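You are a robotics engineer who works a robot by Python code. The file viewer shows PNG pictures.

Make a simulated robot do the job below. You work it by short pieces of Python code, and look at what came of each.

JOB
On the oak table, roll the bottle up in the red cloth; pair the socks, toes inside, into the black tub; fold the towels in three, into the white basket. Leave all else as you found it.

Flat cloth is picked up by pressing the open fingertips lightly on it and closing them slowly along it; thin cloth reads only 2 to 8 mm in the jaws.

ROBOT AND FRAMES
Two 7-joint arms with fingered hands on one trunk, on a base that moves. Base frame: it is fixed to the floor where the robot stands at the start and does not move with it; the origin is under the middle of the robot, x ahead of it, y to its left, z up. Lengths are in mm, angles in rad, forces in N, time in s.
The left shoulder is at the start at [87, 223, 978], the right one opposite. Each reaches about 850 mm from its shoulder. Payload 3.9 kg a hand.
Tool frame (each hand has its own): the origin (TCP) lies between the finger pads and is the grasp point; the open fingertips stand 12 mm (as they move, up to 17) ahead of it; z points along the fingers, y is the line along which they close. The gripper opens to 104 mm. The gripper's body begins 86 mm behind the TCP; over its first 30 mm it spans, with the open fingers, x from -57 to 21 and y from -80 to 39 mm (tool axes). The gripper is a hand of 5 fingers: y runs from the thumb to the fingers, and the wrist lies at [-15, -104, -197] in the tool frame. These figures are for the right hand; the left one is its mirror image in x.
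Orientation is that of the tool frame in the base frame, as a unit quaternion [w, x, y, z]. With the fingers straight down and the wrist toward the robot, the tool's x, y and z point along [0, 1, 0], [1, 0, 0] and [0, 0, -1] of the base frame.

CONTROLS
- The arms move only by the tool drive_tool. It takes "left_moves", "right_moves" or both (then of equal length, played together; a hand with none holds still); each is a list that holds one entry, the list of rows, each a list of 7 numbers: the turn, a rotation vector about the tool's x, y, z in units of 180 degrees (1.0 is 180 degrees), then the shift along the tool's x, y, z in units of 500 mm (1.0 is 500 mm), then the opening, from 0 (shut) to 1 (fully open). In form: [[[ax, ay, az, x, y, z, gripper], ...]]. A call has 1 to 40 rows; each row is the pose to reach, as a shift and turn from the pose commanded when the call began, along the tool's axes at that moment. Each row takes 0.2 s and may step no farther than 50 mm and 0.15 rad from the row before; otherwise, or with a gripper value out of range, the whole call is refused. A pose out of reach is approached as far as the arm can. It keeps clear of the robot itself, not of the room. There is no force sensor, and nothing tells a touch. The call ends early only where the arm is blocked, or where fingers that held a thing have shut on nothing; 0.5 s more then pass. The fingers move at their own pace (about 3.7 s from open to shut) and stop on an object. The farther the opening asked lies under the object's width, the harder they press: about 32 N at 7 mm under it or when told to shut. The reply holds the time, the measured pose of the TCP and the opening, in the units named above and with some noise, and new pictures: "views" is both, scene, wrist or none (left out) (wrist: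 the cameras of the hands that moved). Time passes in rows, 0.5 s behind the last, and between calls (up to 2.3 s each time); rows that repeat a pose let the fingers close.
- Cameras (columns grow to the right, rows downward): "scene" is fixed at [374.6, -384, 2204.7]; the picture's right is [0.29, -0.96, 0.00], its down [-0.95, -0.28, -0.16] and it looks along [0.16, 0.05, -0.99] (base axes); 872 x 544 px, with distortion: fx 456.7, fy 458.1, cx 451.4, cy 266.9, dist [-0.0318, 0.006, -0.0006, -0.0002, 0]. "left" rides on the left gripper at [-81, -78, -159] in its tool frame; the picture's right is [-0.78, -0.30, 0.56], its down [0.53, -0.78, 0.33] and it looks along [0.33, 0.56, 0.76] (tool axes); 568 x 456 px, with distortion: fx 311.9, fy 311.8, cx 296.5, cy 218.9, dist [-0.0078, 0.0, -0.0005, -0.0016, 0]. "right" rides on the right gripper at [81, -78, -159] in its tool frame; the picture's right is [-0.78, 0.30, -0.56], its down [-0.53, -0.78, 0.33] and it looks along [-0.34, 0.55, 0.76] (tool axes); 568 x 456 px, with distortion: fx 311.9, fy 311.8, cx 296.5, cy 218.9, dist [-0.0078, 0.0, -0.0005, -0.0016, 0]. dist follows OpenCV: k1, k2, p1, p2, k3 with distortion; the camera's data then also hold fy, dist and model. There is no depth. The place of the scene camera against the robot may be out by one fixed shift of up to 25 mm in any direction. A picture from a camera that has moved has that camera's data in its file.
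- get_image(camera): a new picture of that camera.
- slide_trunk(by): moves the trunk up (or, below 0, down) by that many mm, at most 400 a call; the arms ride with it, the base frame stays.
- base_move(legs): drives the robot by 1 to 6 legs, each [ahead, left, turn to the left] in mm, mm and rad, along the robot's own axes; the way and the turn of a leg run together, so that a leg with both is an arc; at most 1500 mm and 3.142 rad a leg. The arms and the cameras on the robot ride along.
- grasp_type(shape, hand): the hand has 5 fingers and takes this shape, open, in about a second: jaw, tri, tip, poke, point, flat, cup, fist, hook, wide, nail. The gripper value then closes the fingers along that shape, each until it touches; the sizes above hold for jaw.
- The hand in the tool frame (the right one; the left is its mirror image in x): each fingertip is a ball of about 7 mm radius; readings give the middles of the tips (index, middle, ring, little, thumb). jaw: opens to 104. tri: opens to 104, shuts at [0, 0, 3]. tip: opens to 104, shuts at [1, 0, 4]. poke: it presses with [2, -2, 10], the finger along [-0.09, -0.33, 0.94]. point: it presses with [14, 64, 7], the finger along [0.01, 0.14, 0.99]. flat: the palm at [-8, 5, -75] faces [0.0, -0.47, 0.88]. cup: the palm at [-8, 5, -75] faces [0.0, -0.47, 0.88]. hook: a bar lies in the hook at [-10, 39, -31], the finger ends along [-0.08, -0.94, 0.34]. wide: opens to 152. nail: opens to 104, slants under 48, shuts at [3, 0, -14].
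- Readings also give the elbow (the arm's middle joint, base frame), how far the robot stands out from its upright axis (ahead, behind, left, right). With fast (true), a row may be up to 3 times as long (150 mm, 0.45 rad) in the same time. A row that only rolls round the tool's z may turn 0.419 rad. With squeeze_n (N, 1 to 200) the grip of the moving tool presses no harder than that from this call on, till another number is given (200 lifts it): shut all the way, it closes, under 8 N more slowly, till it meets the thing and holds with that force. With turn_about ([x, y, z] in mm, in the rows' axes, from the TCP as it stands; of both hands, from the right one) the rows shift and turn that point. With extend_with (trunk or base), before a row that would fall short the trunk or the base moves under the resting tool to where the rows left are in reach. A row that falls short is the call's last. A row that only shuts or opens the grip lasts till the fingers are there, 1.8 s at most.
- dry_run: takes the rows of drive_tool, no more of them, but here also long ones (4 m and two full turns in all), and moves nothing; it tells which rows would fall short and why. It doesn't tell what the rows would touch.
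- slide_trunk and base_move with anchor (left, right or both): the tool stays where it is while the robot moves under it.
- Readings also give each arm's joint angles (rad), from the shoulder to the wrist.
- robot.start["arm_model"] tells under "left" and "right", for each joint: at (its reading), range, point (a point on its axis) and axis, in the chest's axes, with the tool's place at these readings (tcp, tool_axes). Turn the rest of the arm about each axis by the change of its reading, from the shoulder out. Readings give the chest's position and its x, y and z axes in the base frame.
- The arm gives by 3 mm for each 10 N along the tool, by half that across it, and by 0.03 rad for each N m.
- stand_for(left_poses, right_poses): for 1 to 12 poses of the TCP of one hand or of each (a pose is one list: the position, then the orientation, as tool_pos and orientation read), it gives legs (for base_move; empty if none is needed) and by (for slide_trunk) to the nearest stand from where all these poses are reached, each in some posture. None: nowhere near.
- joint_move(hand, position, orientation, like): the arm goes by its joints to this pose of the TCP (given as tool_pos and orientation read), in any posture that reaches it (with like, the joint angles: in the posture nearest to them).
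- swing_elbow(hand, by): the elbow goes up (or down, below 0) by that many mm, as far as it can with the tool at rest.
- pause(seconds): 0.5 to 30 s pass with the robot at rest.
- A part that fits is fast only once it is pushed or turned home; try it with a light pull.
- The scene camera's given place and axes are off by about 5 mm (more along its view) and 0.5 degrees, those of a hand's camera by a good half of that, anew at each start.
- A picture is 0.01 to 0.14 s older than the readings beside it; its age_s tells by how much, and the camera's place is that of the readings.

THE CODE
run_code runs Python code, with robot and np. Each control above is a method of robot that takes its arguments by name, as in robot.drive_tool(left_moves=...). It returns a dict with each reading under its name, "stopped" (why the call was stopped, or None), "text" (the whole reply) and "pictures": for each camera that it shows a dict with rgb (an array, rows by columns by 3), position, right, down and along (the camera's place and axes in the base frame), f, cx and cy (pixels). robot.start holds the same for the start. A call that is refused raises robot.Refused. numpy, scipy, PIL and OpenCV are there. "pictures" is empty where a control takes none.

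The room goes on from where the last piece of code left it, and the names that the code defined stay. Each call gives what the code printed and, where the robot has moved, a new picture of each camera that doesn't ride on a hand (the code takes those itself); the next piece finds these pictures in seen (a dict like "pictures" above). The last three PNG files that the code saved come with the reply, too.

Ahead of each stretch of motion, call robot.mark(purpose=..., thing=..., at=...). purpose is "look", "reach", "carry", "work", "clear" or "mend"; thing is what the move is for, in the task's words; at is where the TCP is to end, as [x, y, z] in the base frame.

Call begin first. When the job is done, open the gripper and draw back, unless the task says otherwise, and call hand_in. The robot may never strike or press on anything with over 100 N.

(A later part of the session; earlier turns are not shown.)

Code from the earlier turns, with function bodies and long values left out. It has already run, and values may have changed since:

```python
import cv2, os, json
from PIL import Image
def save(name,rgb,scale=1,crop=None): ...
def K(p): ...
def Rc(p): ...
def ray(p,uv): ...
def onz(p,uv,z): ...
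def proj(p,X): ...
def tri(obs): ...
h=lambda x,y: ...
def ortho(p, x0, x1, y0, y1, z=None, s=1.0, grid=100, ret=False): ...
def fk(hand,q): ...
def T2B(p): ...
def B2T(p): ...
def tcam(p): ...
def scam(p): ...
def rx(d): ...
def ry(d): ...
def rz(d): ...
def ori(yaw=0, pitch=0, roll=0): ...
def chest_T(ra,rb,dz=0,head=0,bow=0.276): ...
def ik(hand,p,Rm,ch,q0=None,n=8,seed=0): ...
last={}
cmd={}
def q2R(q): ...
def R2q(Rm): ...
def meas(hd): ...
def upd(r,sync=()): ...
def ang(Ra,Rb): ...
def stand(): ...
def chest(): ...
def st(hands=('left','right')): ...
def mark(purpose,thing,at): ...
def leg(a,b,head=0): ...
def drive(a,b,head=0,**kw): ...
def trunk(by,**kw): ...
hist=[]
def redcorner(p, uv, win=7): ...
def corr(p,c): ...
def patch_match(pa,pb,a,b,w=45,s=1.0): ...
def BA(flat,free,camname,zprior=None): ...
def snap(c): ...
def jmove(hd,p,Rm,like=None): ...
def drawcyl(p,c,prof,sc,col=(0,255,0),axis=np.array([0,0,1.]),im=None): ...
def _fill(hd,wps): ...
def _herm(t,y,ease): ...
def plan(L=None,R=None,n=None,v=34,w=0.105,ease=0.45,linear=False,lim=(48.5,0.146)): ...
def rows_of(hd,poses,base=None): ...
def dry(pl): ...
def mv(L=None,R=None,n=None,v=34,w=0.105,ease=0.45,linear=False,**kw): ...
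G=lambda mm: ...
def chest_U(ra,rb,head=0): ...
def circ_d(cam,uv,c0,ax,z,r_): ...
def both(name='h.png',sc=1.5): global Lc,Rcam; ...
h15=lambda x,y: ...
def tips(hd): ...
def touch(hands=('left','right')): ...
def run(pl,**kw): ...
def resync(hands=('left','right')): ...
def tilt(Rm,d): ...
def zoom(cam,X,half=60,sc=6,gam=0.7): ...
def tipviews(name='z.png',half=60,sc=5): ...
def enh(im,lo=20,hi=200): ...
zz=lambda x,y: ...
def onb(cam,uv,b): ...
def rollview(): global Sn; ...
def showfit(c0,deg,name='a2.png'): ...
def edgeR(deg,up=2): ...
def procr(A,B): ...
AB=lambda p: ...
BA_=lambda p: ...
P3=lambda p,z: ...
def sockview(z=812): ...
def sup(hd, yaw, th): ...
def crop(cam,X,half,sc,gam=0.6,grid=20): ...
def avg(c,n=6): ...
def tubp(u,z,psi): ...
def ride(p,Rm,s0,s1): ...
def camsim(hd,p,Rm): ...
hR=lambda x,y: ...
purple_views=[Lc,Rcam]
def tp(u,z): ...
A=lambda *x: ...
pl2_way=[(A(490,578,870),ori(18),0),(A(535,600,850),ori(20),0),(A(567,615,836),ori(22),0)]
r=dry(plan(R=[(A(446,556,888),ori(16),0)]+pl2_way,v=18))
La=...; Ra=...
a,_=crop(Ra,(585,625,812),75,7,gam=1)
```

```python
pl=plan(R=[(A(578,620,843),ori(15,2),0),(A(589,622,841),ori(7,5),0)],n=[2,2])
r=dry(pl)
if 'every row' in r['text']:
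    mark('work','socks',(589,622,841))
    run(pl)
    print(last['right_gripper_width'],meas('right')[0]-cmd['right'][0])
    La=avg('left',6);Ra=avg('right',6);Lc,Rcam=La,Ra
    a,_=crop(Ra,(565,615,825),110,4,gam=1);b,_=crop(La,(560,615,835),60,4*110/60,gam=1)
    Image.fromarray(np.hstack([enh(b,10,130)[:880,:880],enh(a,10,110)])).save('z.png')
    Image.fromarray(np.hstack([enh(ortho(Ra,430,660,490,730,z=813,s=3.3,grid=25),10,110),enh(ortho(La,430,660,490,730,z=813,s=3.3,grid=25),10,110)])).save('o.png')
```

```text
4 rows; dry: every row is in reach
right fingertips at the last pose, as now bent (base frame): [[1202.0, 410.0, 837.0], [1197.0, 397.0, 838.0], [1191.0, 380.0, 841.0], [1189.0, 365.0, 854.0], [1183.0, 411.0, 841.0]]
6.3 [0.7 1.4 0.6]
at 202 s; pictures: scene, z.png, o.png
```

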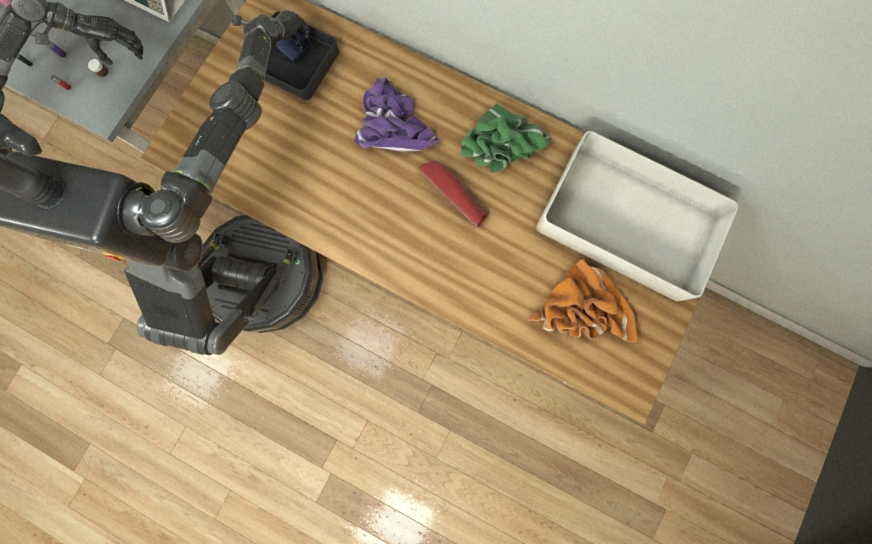

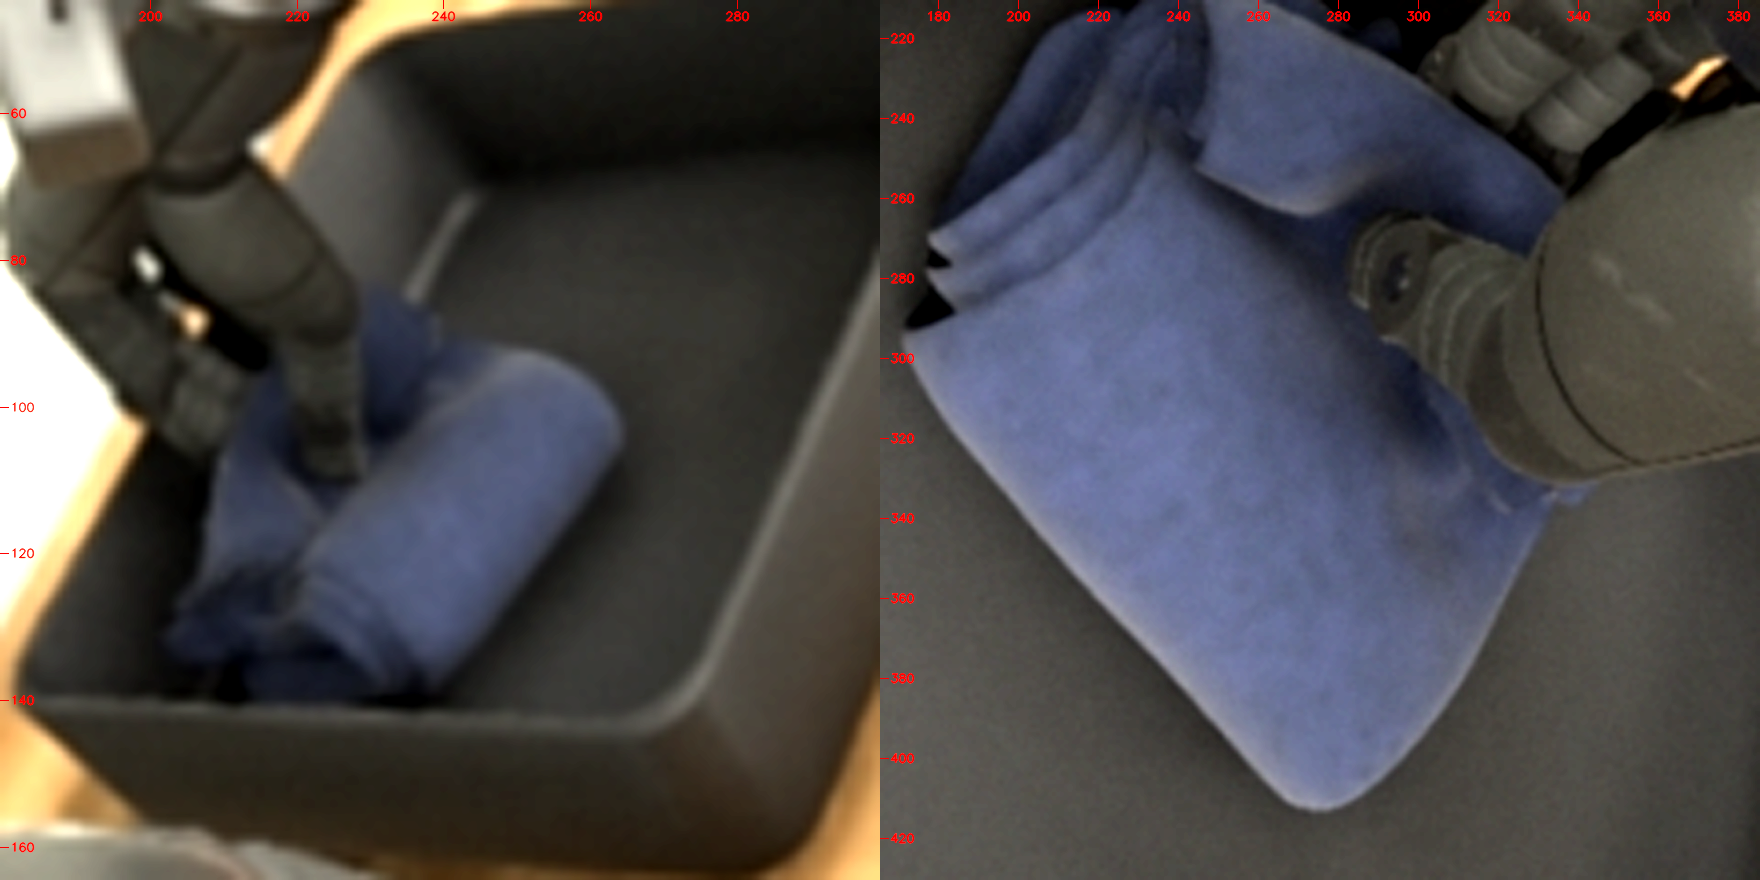

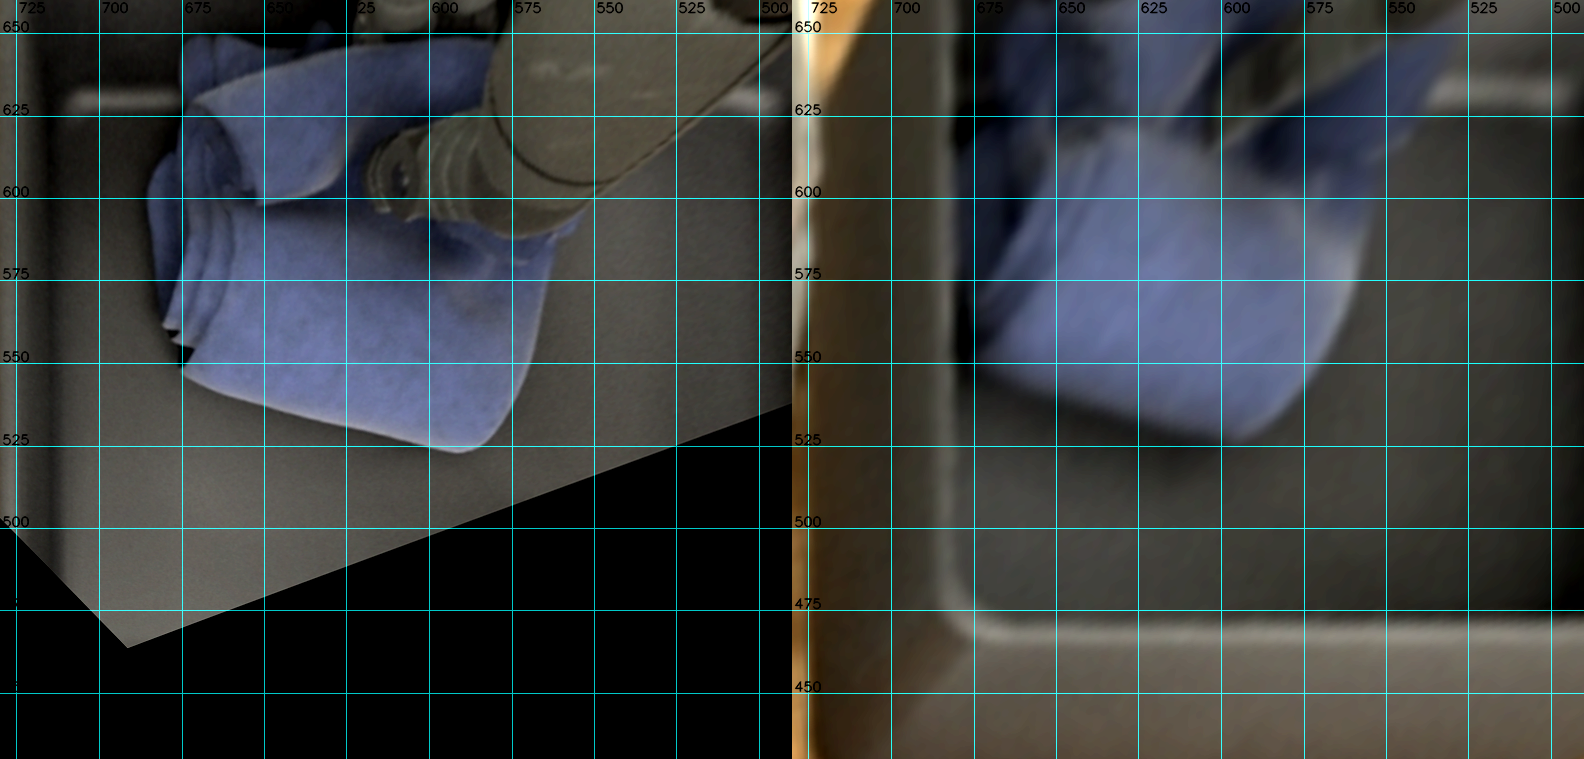

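```python
def tubview():
    global La,Ra,Lc,Rcam
    La=avg('left',6);Ra=avg('right',6);Lc,Rcam=La,Ra
    a,_=crop(Ra,(560,615,825),120,3.6,gam=1);b,_=crop(La,(555,615,835),60,7.2,gam=1)
    Image.fromarray(np.hstack([enh(b,10,130),enh(a,10,110)])).save('z.png')
    Image.fromarray(np.hstack([enh(ortho(Ra,430,660,490,730,z=813,s=3.3,grid=25),10,110),enh(ortho(La,430,660,490,730,z=813,s=3.3,grid=25),10,110)])).save('o.png')
pl=plan(R=[(A(535,608,840),ori(10,0),0),(A(535,608,868),ori(10,-3),0),(A(562,614,872),ori(10,-3),0)],n=[4,2,2])
r=dry(pl)
if 'every row' in r['text']:
    mark('mend','socks',(562,614,872))
    run(pl)
    print(last['right_gripper_width'],meas('right')[0]-cmd['right'][0])
    tubview()
```

```text
8 rows; dry: every row is in reach
right fingertips at the last pose, as now bent (base frame): [[1174.0, 408.0, 866.0], [1169.0, 394.0, 867.0], [1164.0, 377.0, 871.0], [1165.0, 362.0, 884.0], [1155.0, 408.0, 872.0]]
6.1 [-0.1  0.9  0. ]
at 204 s; pictures: scene, z.png, o.png
```

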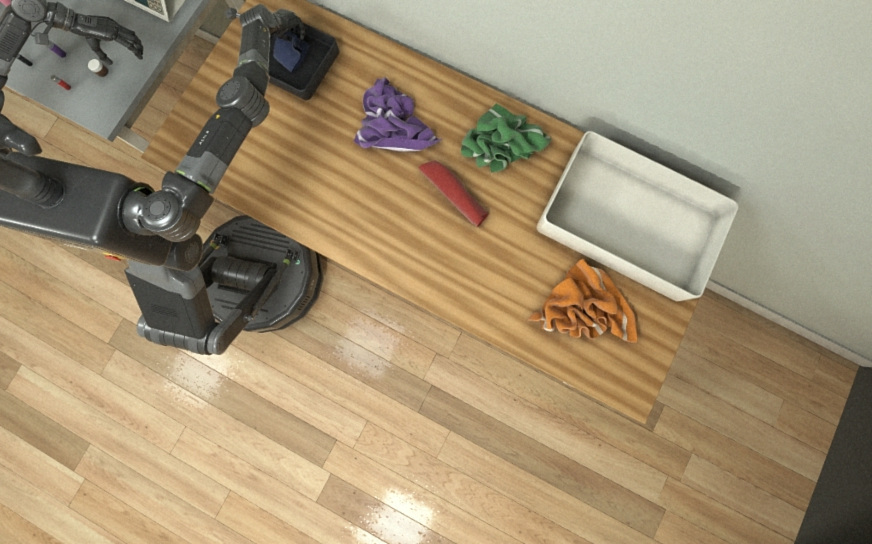

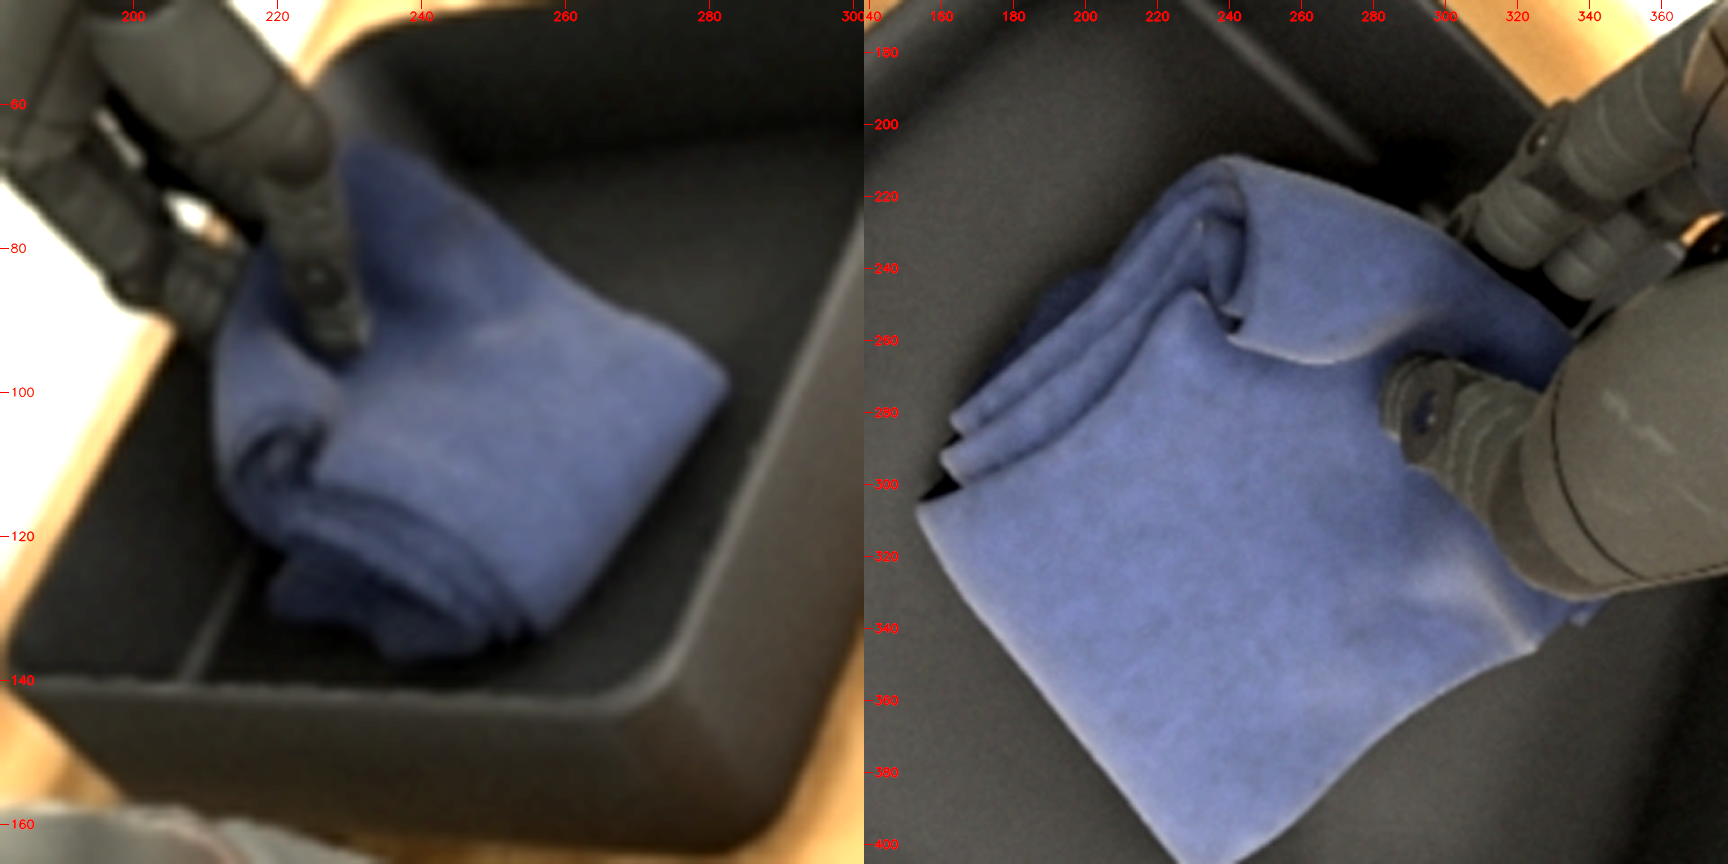

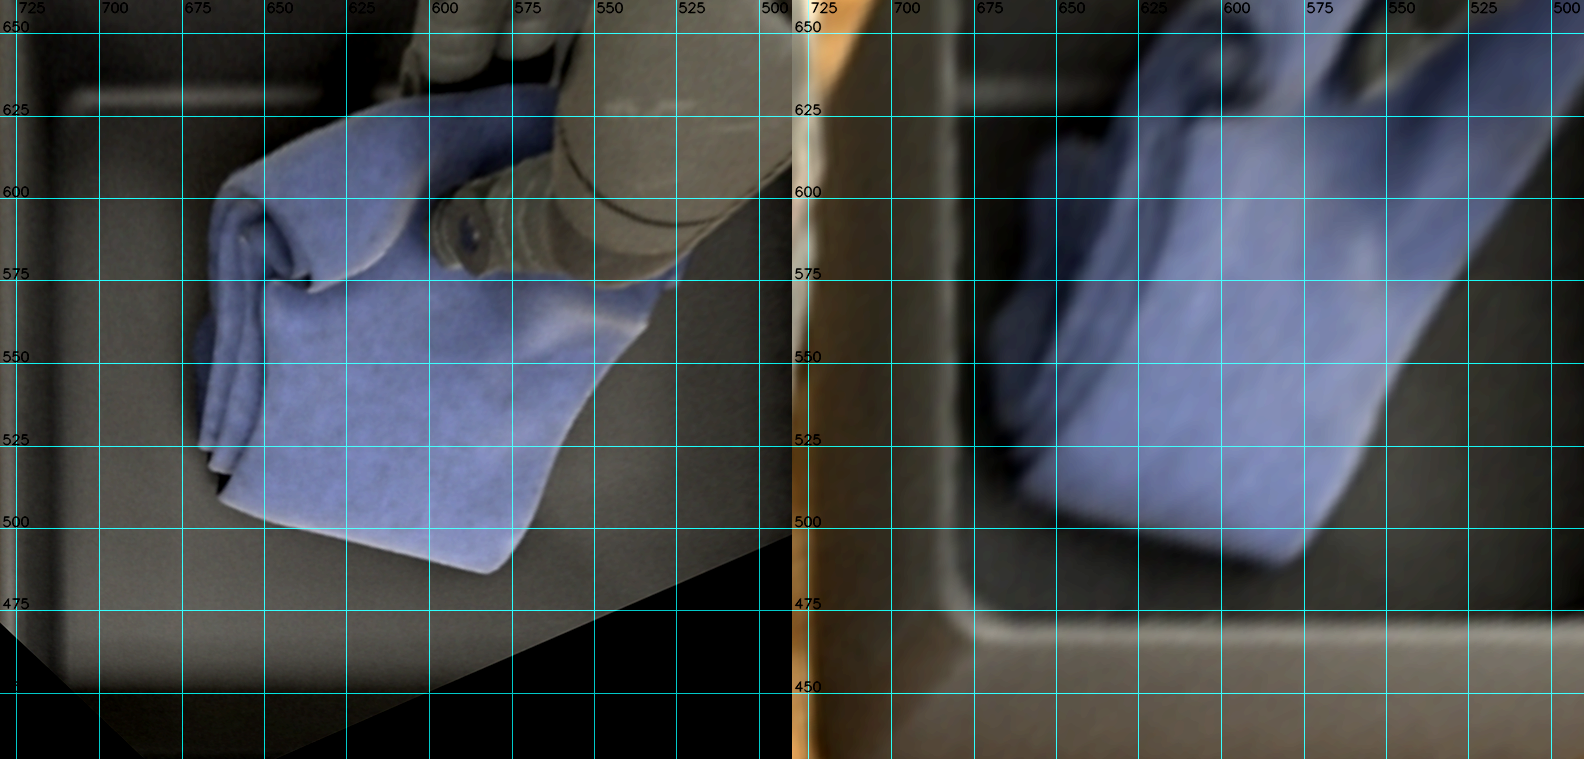

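```python
pl=plan(R=[(A(515,603,918),ori(10,0),0),(A(452,590,922),ori(10,0),0)],v=22)
r=dry(pl)
if 'every row' in r['text']:
    mark('mend','socks',(452,590,922))
    run(pl)
    print(last['right_gripper_width'],meas('right')[0]-cmd['right'][0])
    La=avg('left',6);Ra=avg('right',6);Lc,Rcam=La,Ra
    a,_=crop(Ra,(490,605,835),120,3.6,gam=1);b,_=crop(La,(490,605,850),60,7.2,gam=1)
    Image.fromarray(np.hstack([enh(b,10,130),enh(a,10,110)])).save('z.png')
    Image.fromarray(np.hstack([enh(ortho(Ra,430,660,490,730,z=813,s=3.3,grid=25),10,110),enh(ortho(La,430,660,490,730,z=813,s=3.3,grid=25),10,110)])).save('o.png')
```

```text
6 rows; dry: every row is in reach
right fingertips at the last pose, as now bent (base frame): [[1061.0, 405.0, 917.0], [1057.0, 391.0, 918.0], [1052.0, 375.0, 921.0], [1052.0, 360.0, 934.0], [1042.0, 405.0, 922.0]]
6.1 [-0.3  1.2  0.1]
at 206 s; pictures: scene, z.png, o.png
```

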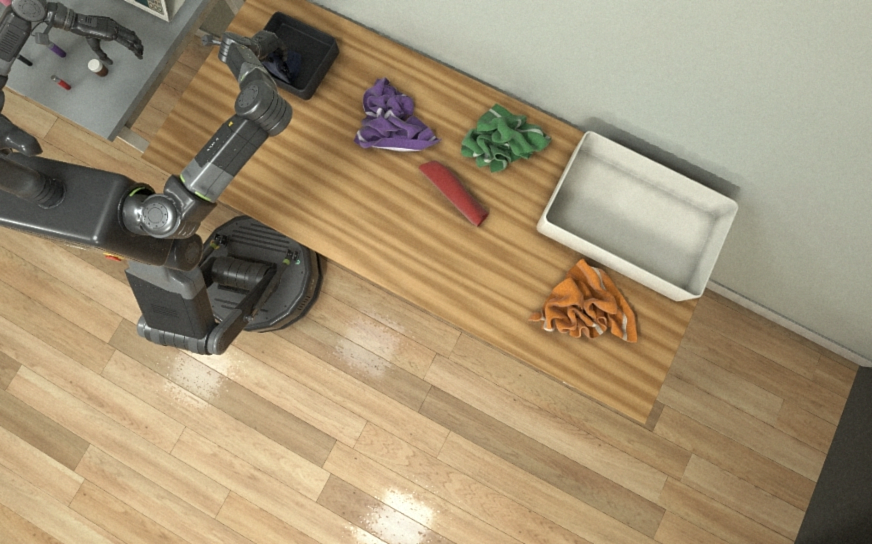

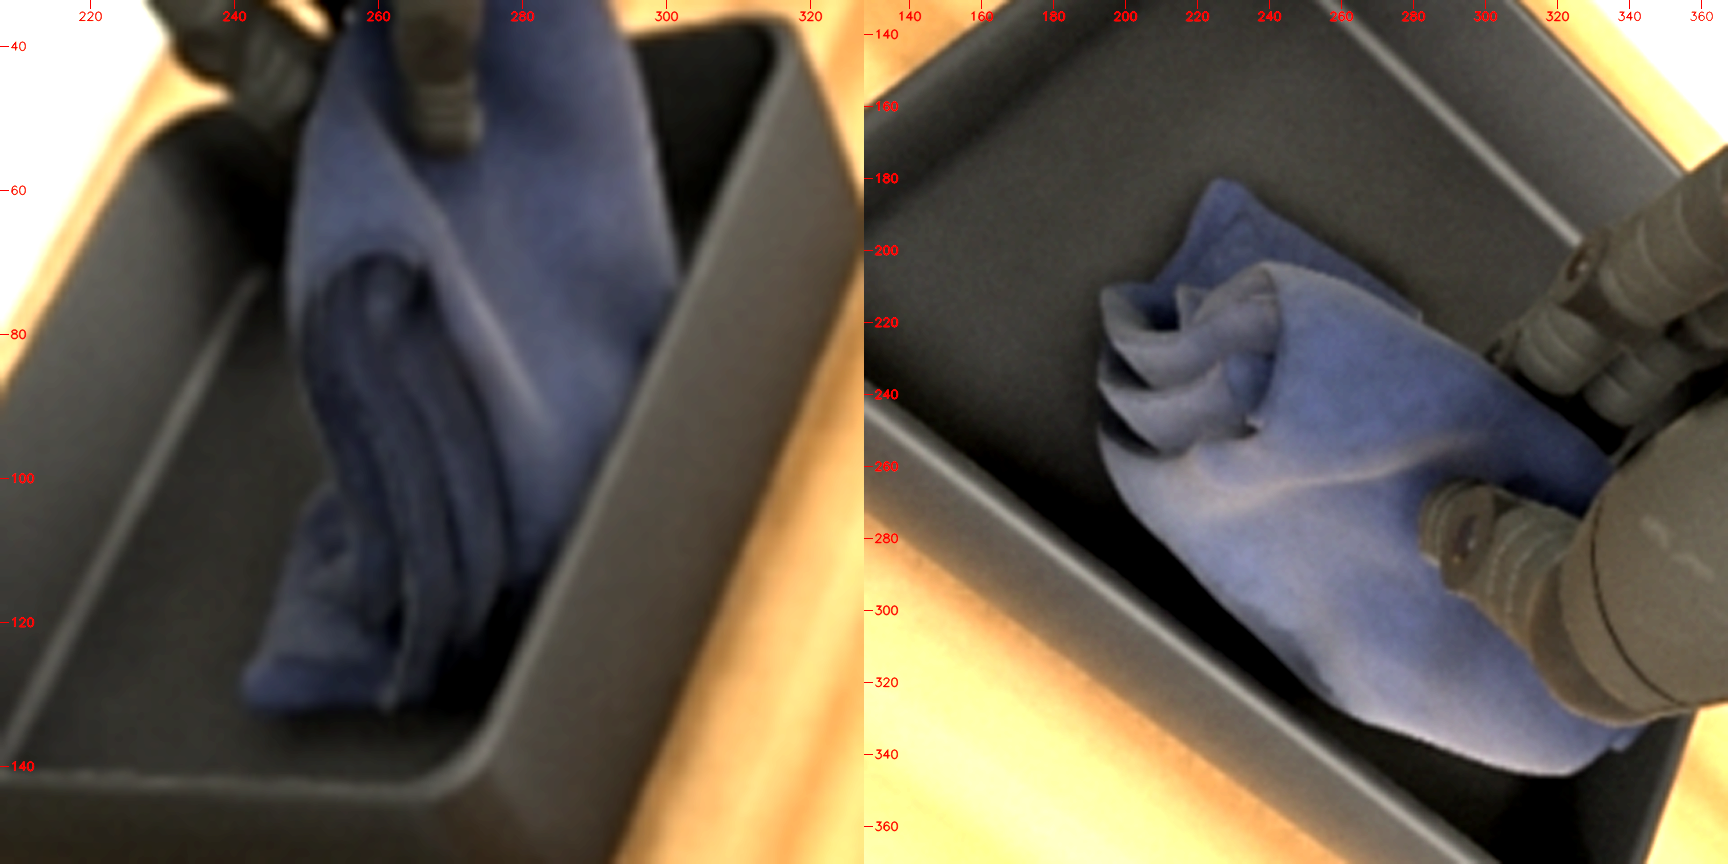

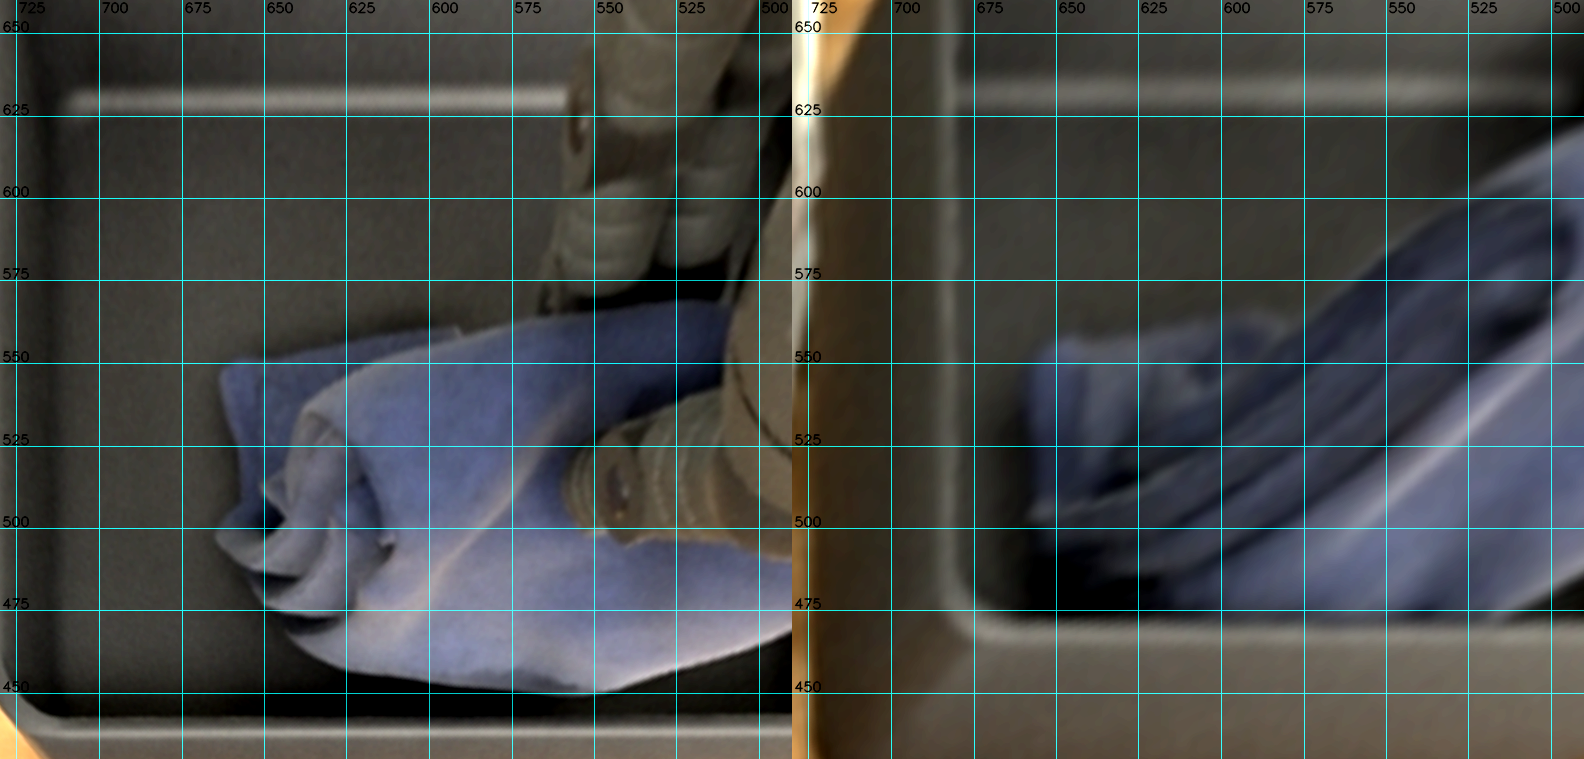

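```python
pl=plan(R=[(A(505,601,914),ori(10,0),0),(A(545,609,890),ori(10,-2),0),(A(568,614,864),ori(10,-3),0)],v=24)
r=dry(pl)
if 'every row' in r['text']:
    mark('work','socks',(568,614,864))
    run(pl)
    print(last['right_gripper_width'],meas('right')[0]-cmd['right'][0])
    tubview()
```

```text
7 rows; dry: every row is in reach
right fingertips at the last pose, as now bent (base frame): [[1179.0, 407.0, 858.0], [1175.0, 393.0, 859.0], [1170.0, 376.0, 863.0], [1171.0, 361.0, 876.0], [1161.0, 407.0, 864.0]]
6.1 [-0.3  0.3 -0.2]
at 208 s; pictures: scene, z.png, o.png
```

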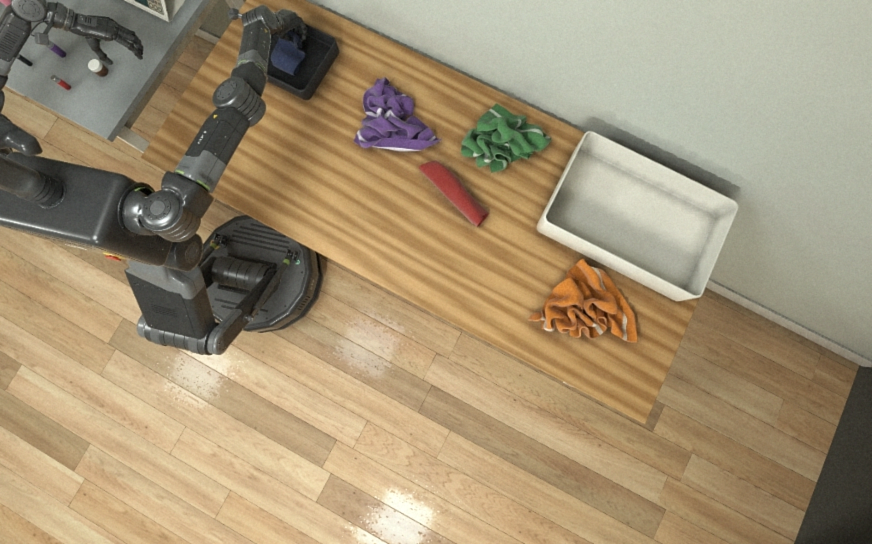

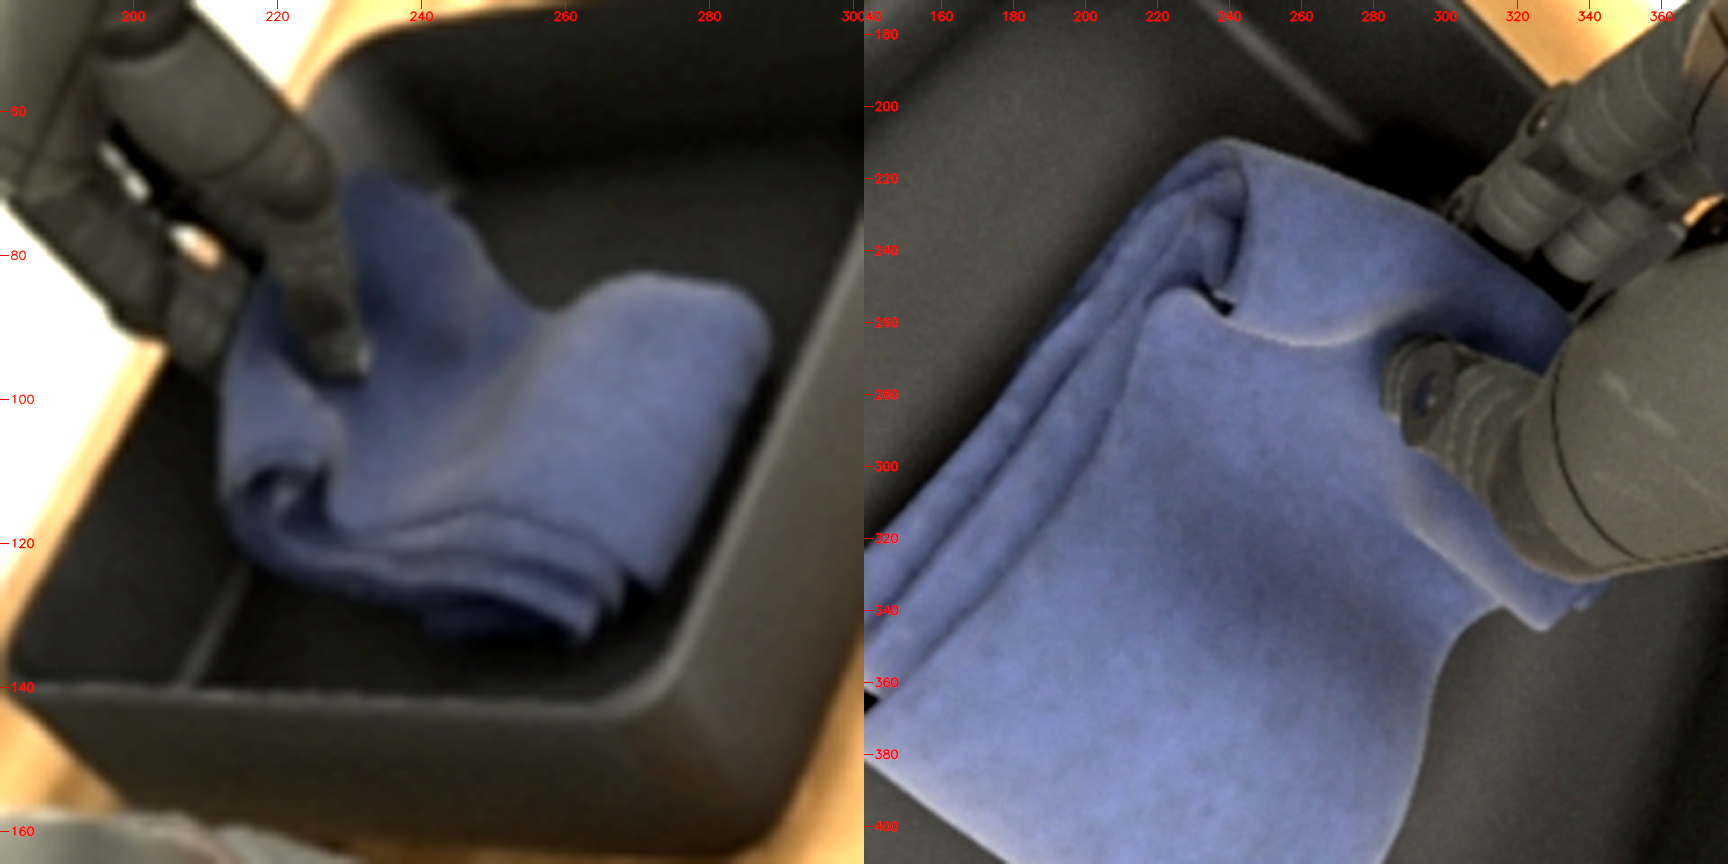

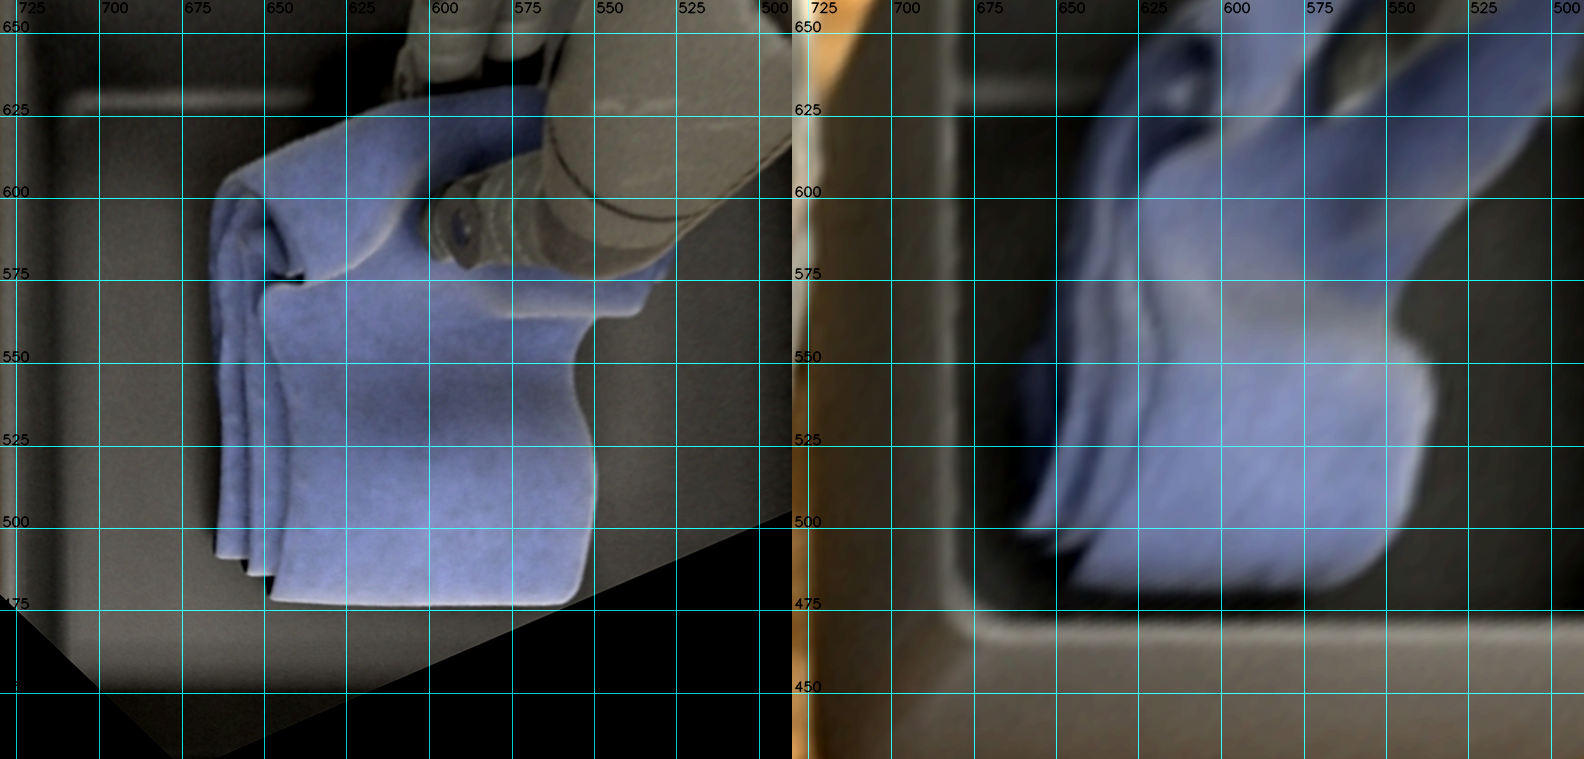

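```python
pl=plan(R=[(A(578,616,840),ori(10,0),0),(A(577,616,840),ori(10,0),G(30)),(A(572,612,905),ori(10,3),G(34)),(A(520,570,985),ori(10,8),G(50))],n=[3,5,3,4])
r=dry(pl)
if 'every row' in r['text']:
    mark('work','socks',(578,616,840))
    run({'right':pl['right'][:3]})
    mark('clear','socks',(520,570,985))
    run({'right':pl['right'][3:]})
    print(last['right_gripper_width'],meas('right')[0]-cmd['right'][0])
    tubview()
    Sn=avg('scene');a,_=crop(Sn,(545,615,820),50,8,gam=1);Image.fromarray(enh(a,10,130)).save('s.png')
```

```text
15 rows; dry: every row is in reach
right fingertips at the last pose, as now bent (base frame): [[1125.0, 373.0, 982.0], [1120.0, 359.0, 983.0], [1115.0, 342.0, 985.0], [1113.0, 327.0, 998.0], [1105.0, 372.0, 985.0]]
49.1 [-0.2  0.4  0.1]
at 214 s; pictures: scene, z.png, o.png, s.png
```

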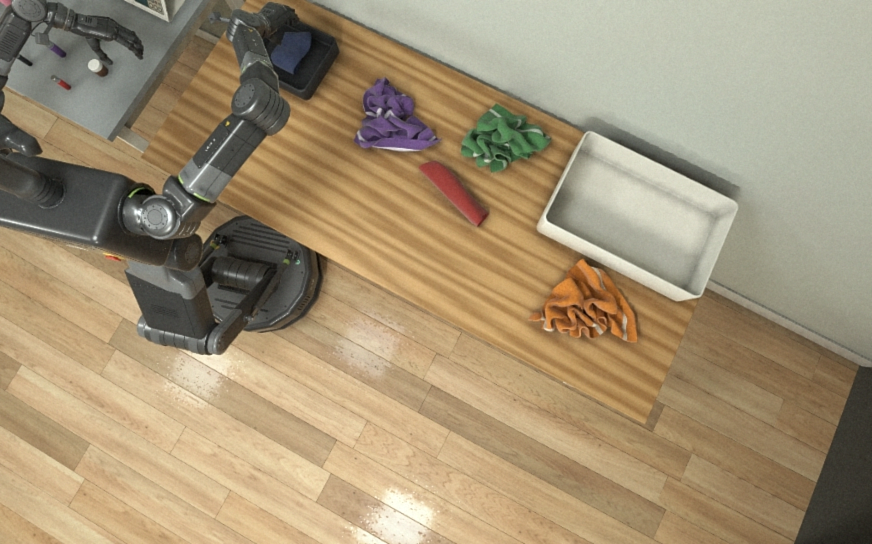

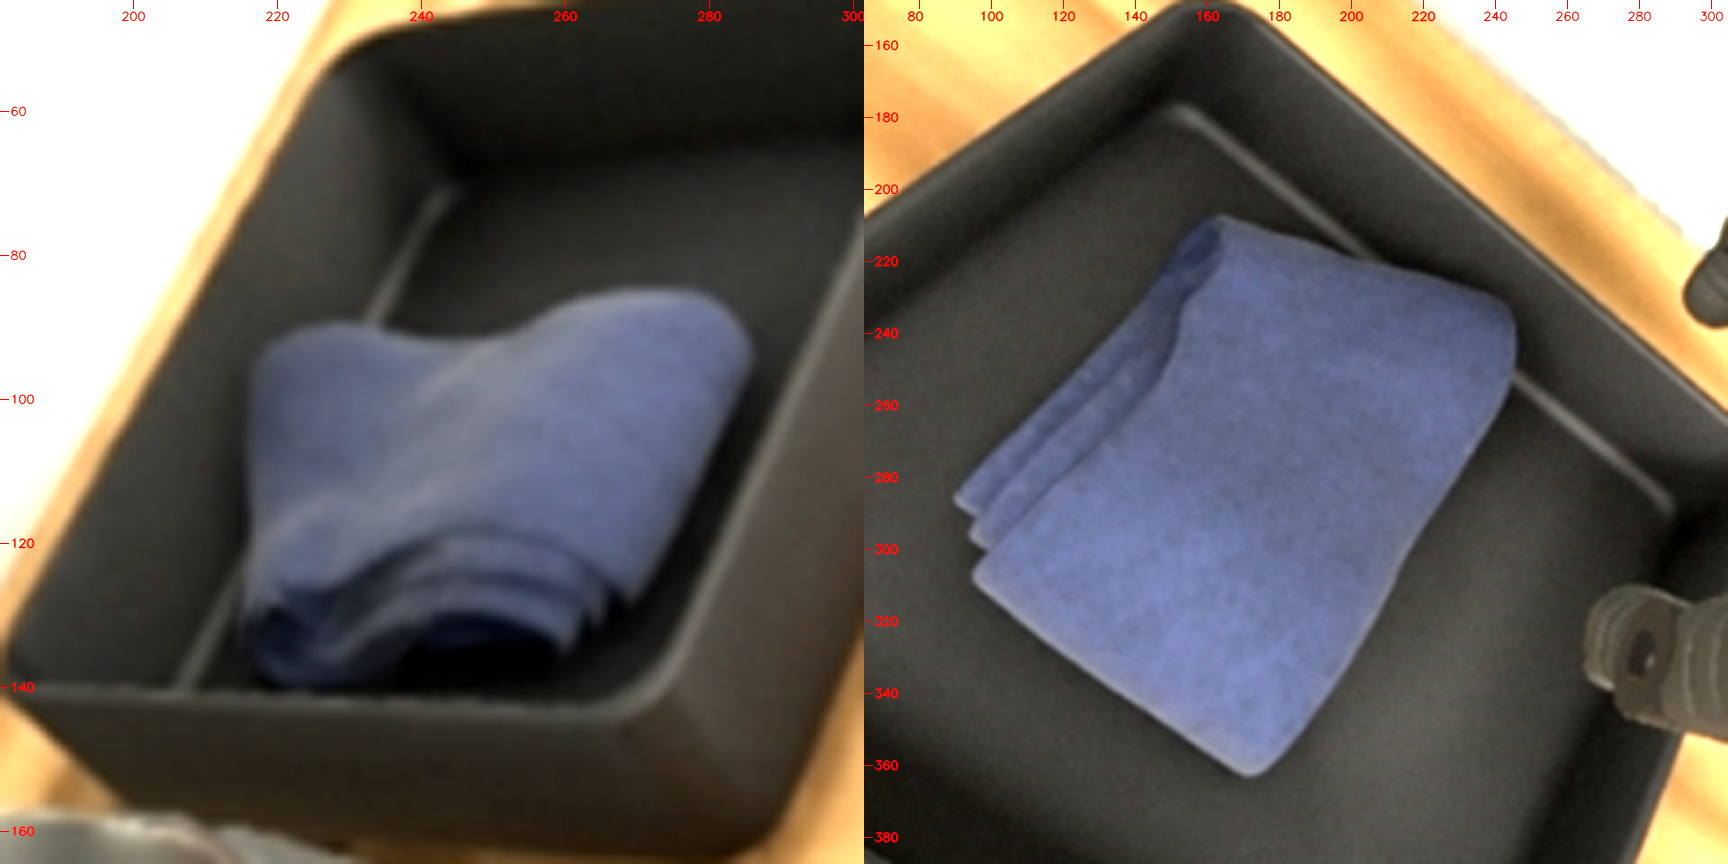

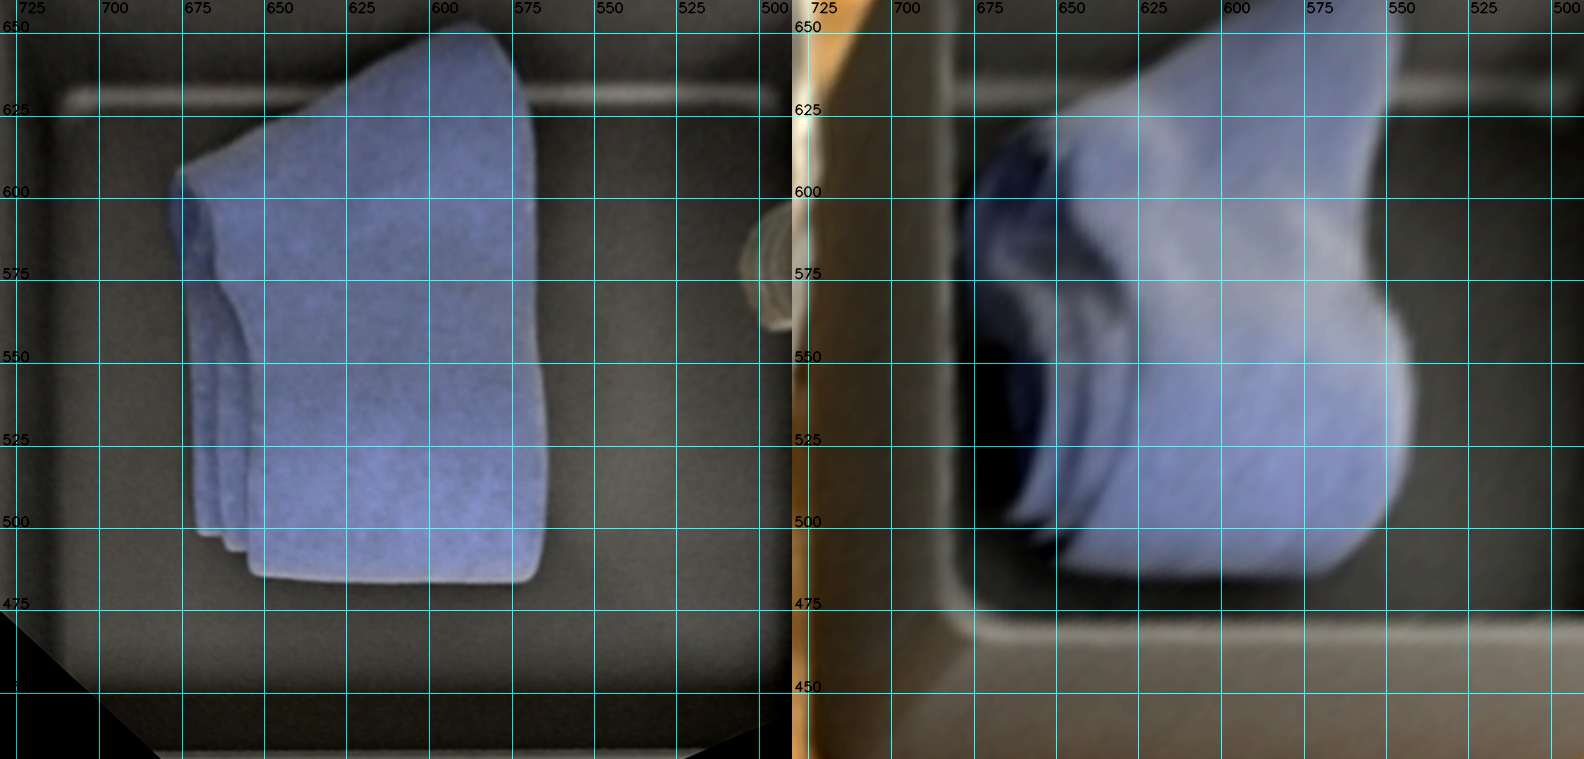

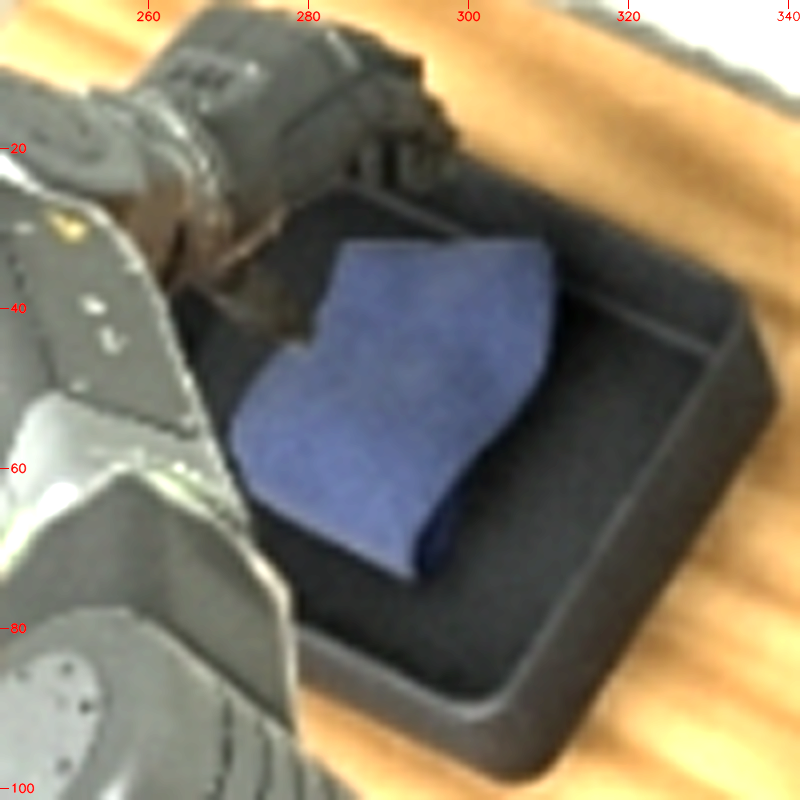

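```python
Ra=avg('right',6);La=avg('left',6)
def up(cam,sc=2): return cv2.resize(cam['rgb'],None,fx=sc,fy=sc,interpolation=cv2.INTER_CUBIC)
a,fS=crop(Sn,(490,170,820),56,9,gam=0.8)
Image.fromarray(a).save('s.png')
Image.fromarray(np.hstack([up(Ra,1.5),up(purple_views[1],1.5)])).save('h.png')
Xp=np.array([480,170,820.])
c=[]
for i,(t,nm,q) in enumerate(hist):
    if nm=='scene': continue
    d=Xp-q['position'];
    if d@q['along']<50: continue
    u,v=proj(q,Xp)[0]
    if 60<u<510 and 50<v<410: c.append((round(np.linalg.norm(d)),i,t,nm,round(u),round(v),np.round(q['position'])))
for x in sorted(c,key=lambda x:x[0])[:25]: print(x)
```

```text
(413, 58, 91.6, 'right', 234, 372, array([ 219., -109.,  978.]))
(442, 52, 86.2, 'right', 251, 331, array([162., -93., 979.]))
(448, 64, 96.5, 'right', 275, 402, array([ 222., -123., 1040.]))
(454, 34, 69.0, 'left', 173, 355, array([ 128.,  270., 1090.]))
(454, 36, 71.7, 'left', 173, 354, array([ 128.,  270., 1090.]))
(454, 39, 74.4, 'left', 173, 354, array([ 128.,  271., 1089.]))
(454, 45, 78.2, 'left', 173, 354, array([ 128.,  271., 1090.]))
(454, 51, 86.2, 'left', 173, 354, array([ 128.,  271., 1089.]))
(454, 63, 96.5, 'left', 173, 354, array([ 128.,  271., 1090.]))
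(455, 27, 63.9, 'left', 173, 354, array([ 128.,  271., 1090.]))
(455, 30, 64.8, 'left', 173, 355, array([ 128.,  271., 1090.]))
(455, 32, 67.5, 'left', 173, 354, array([ 128.,  271., 1090.]))
(455, 42, 76.2, 'left', 173, 354, array([ 128.,  271., 1090.]))
(455, 48, 82.7, 'left', 173, 354, array([ 128.,  271., 1090.]))
(455, 54, 88.4, 'left', 173, 354, array([ 128.,  271., 1090.]))
(455, 57, 91.6, 'left', 173, 354, array([ 128.,  271., 1090.]))
(455, 60, 93.3, 'left', 173, 354, array([ 128.,  271., 1090.]))
(492, 90, 159.1, 'right', 446, 391, array([  71.,  208., 1091.]))
(492, 96, 169.8, 'right', 446, 391, array([  71.,  207., 1091.]))
(493, 55, 88.4, 'right', 265, 276, array([ 75., -64., 975.]))
(493, 94, 165.9, 'right', 446, 391, array([  70.,  208., 1091.]))
(493, 99, 175.4, 'right', 446, 391, array([  71.,  208., 1091.]))
(493, 102, 175.4, 'right', 446, 391, array([  71.,  208., 1091.]))
(512, 49, 82.7, 'right', 273, 269, array([ 53., -56., 988.]))
(530, 25, 58.4, 'right', 477, 145, array([ 150., -186., 1032.]))
at 214 s; pictures: s.png, h.png
```

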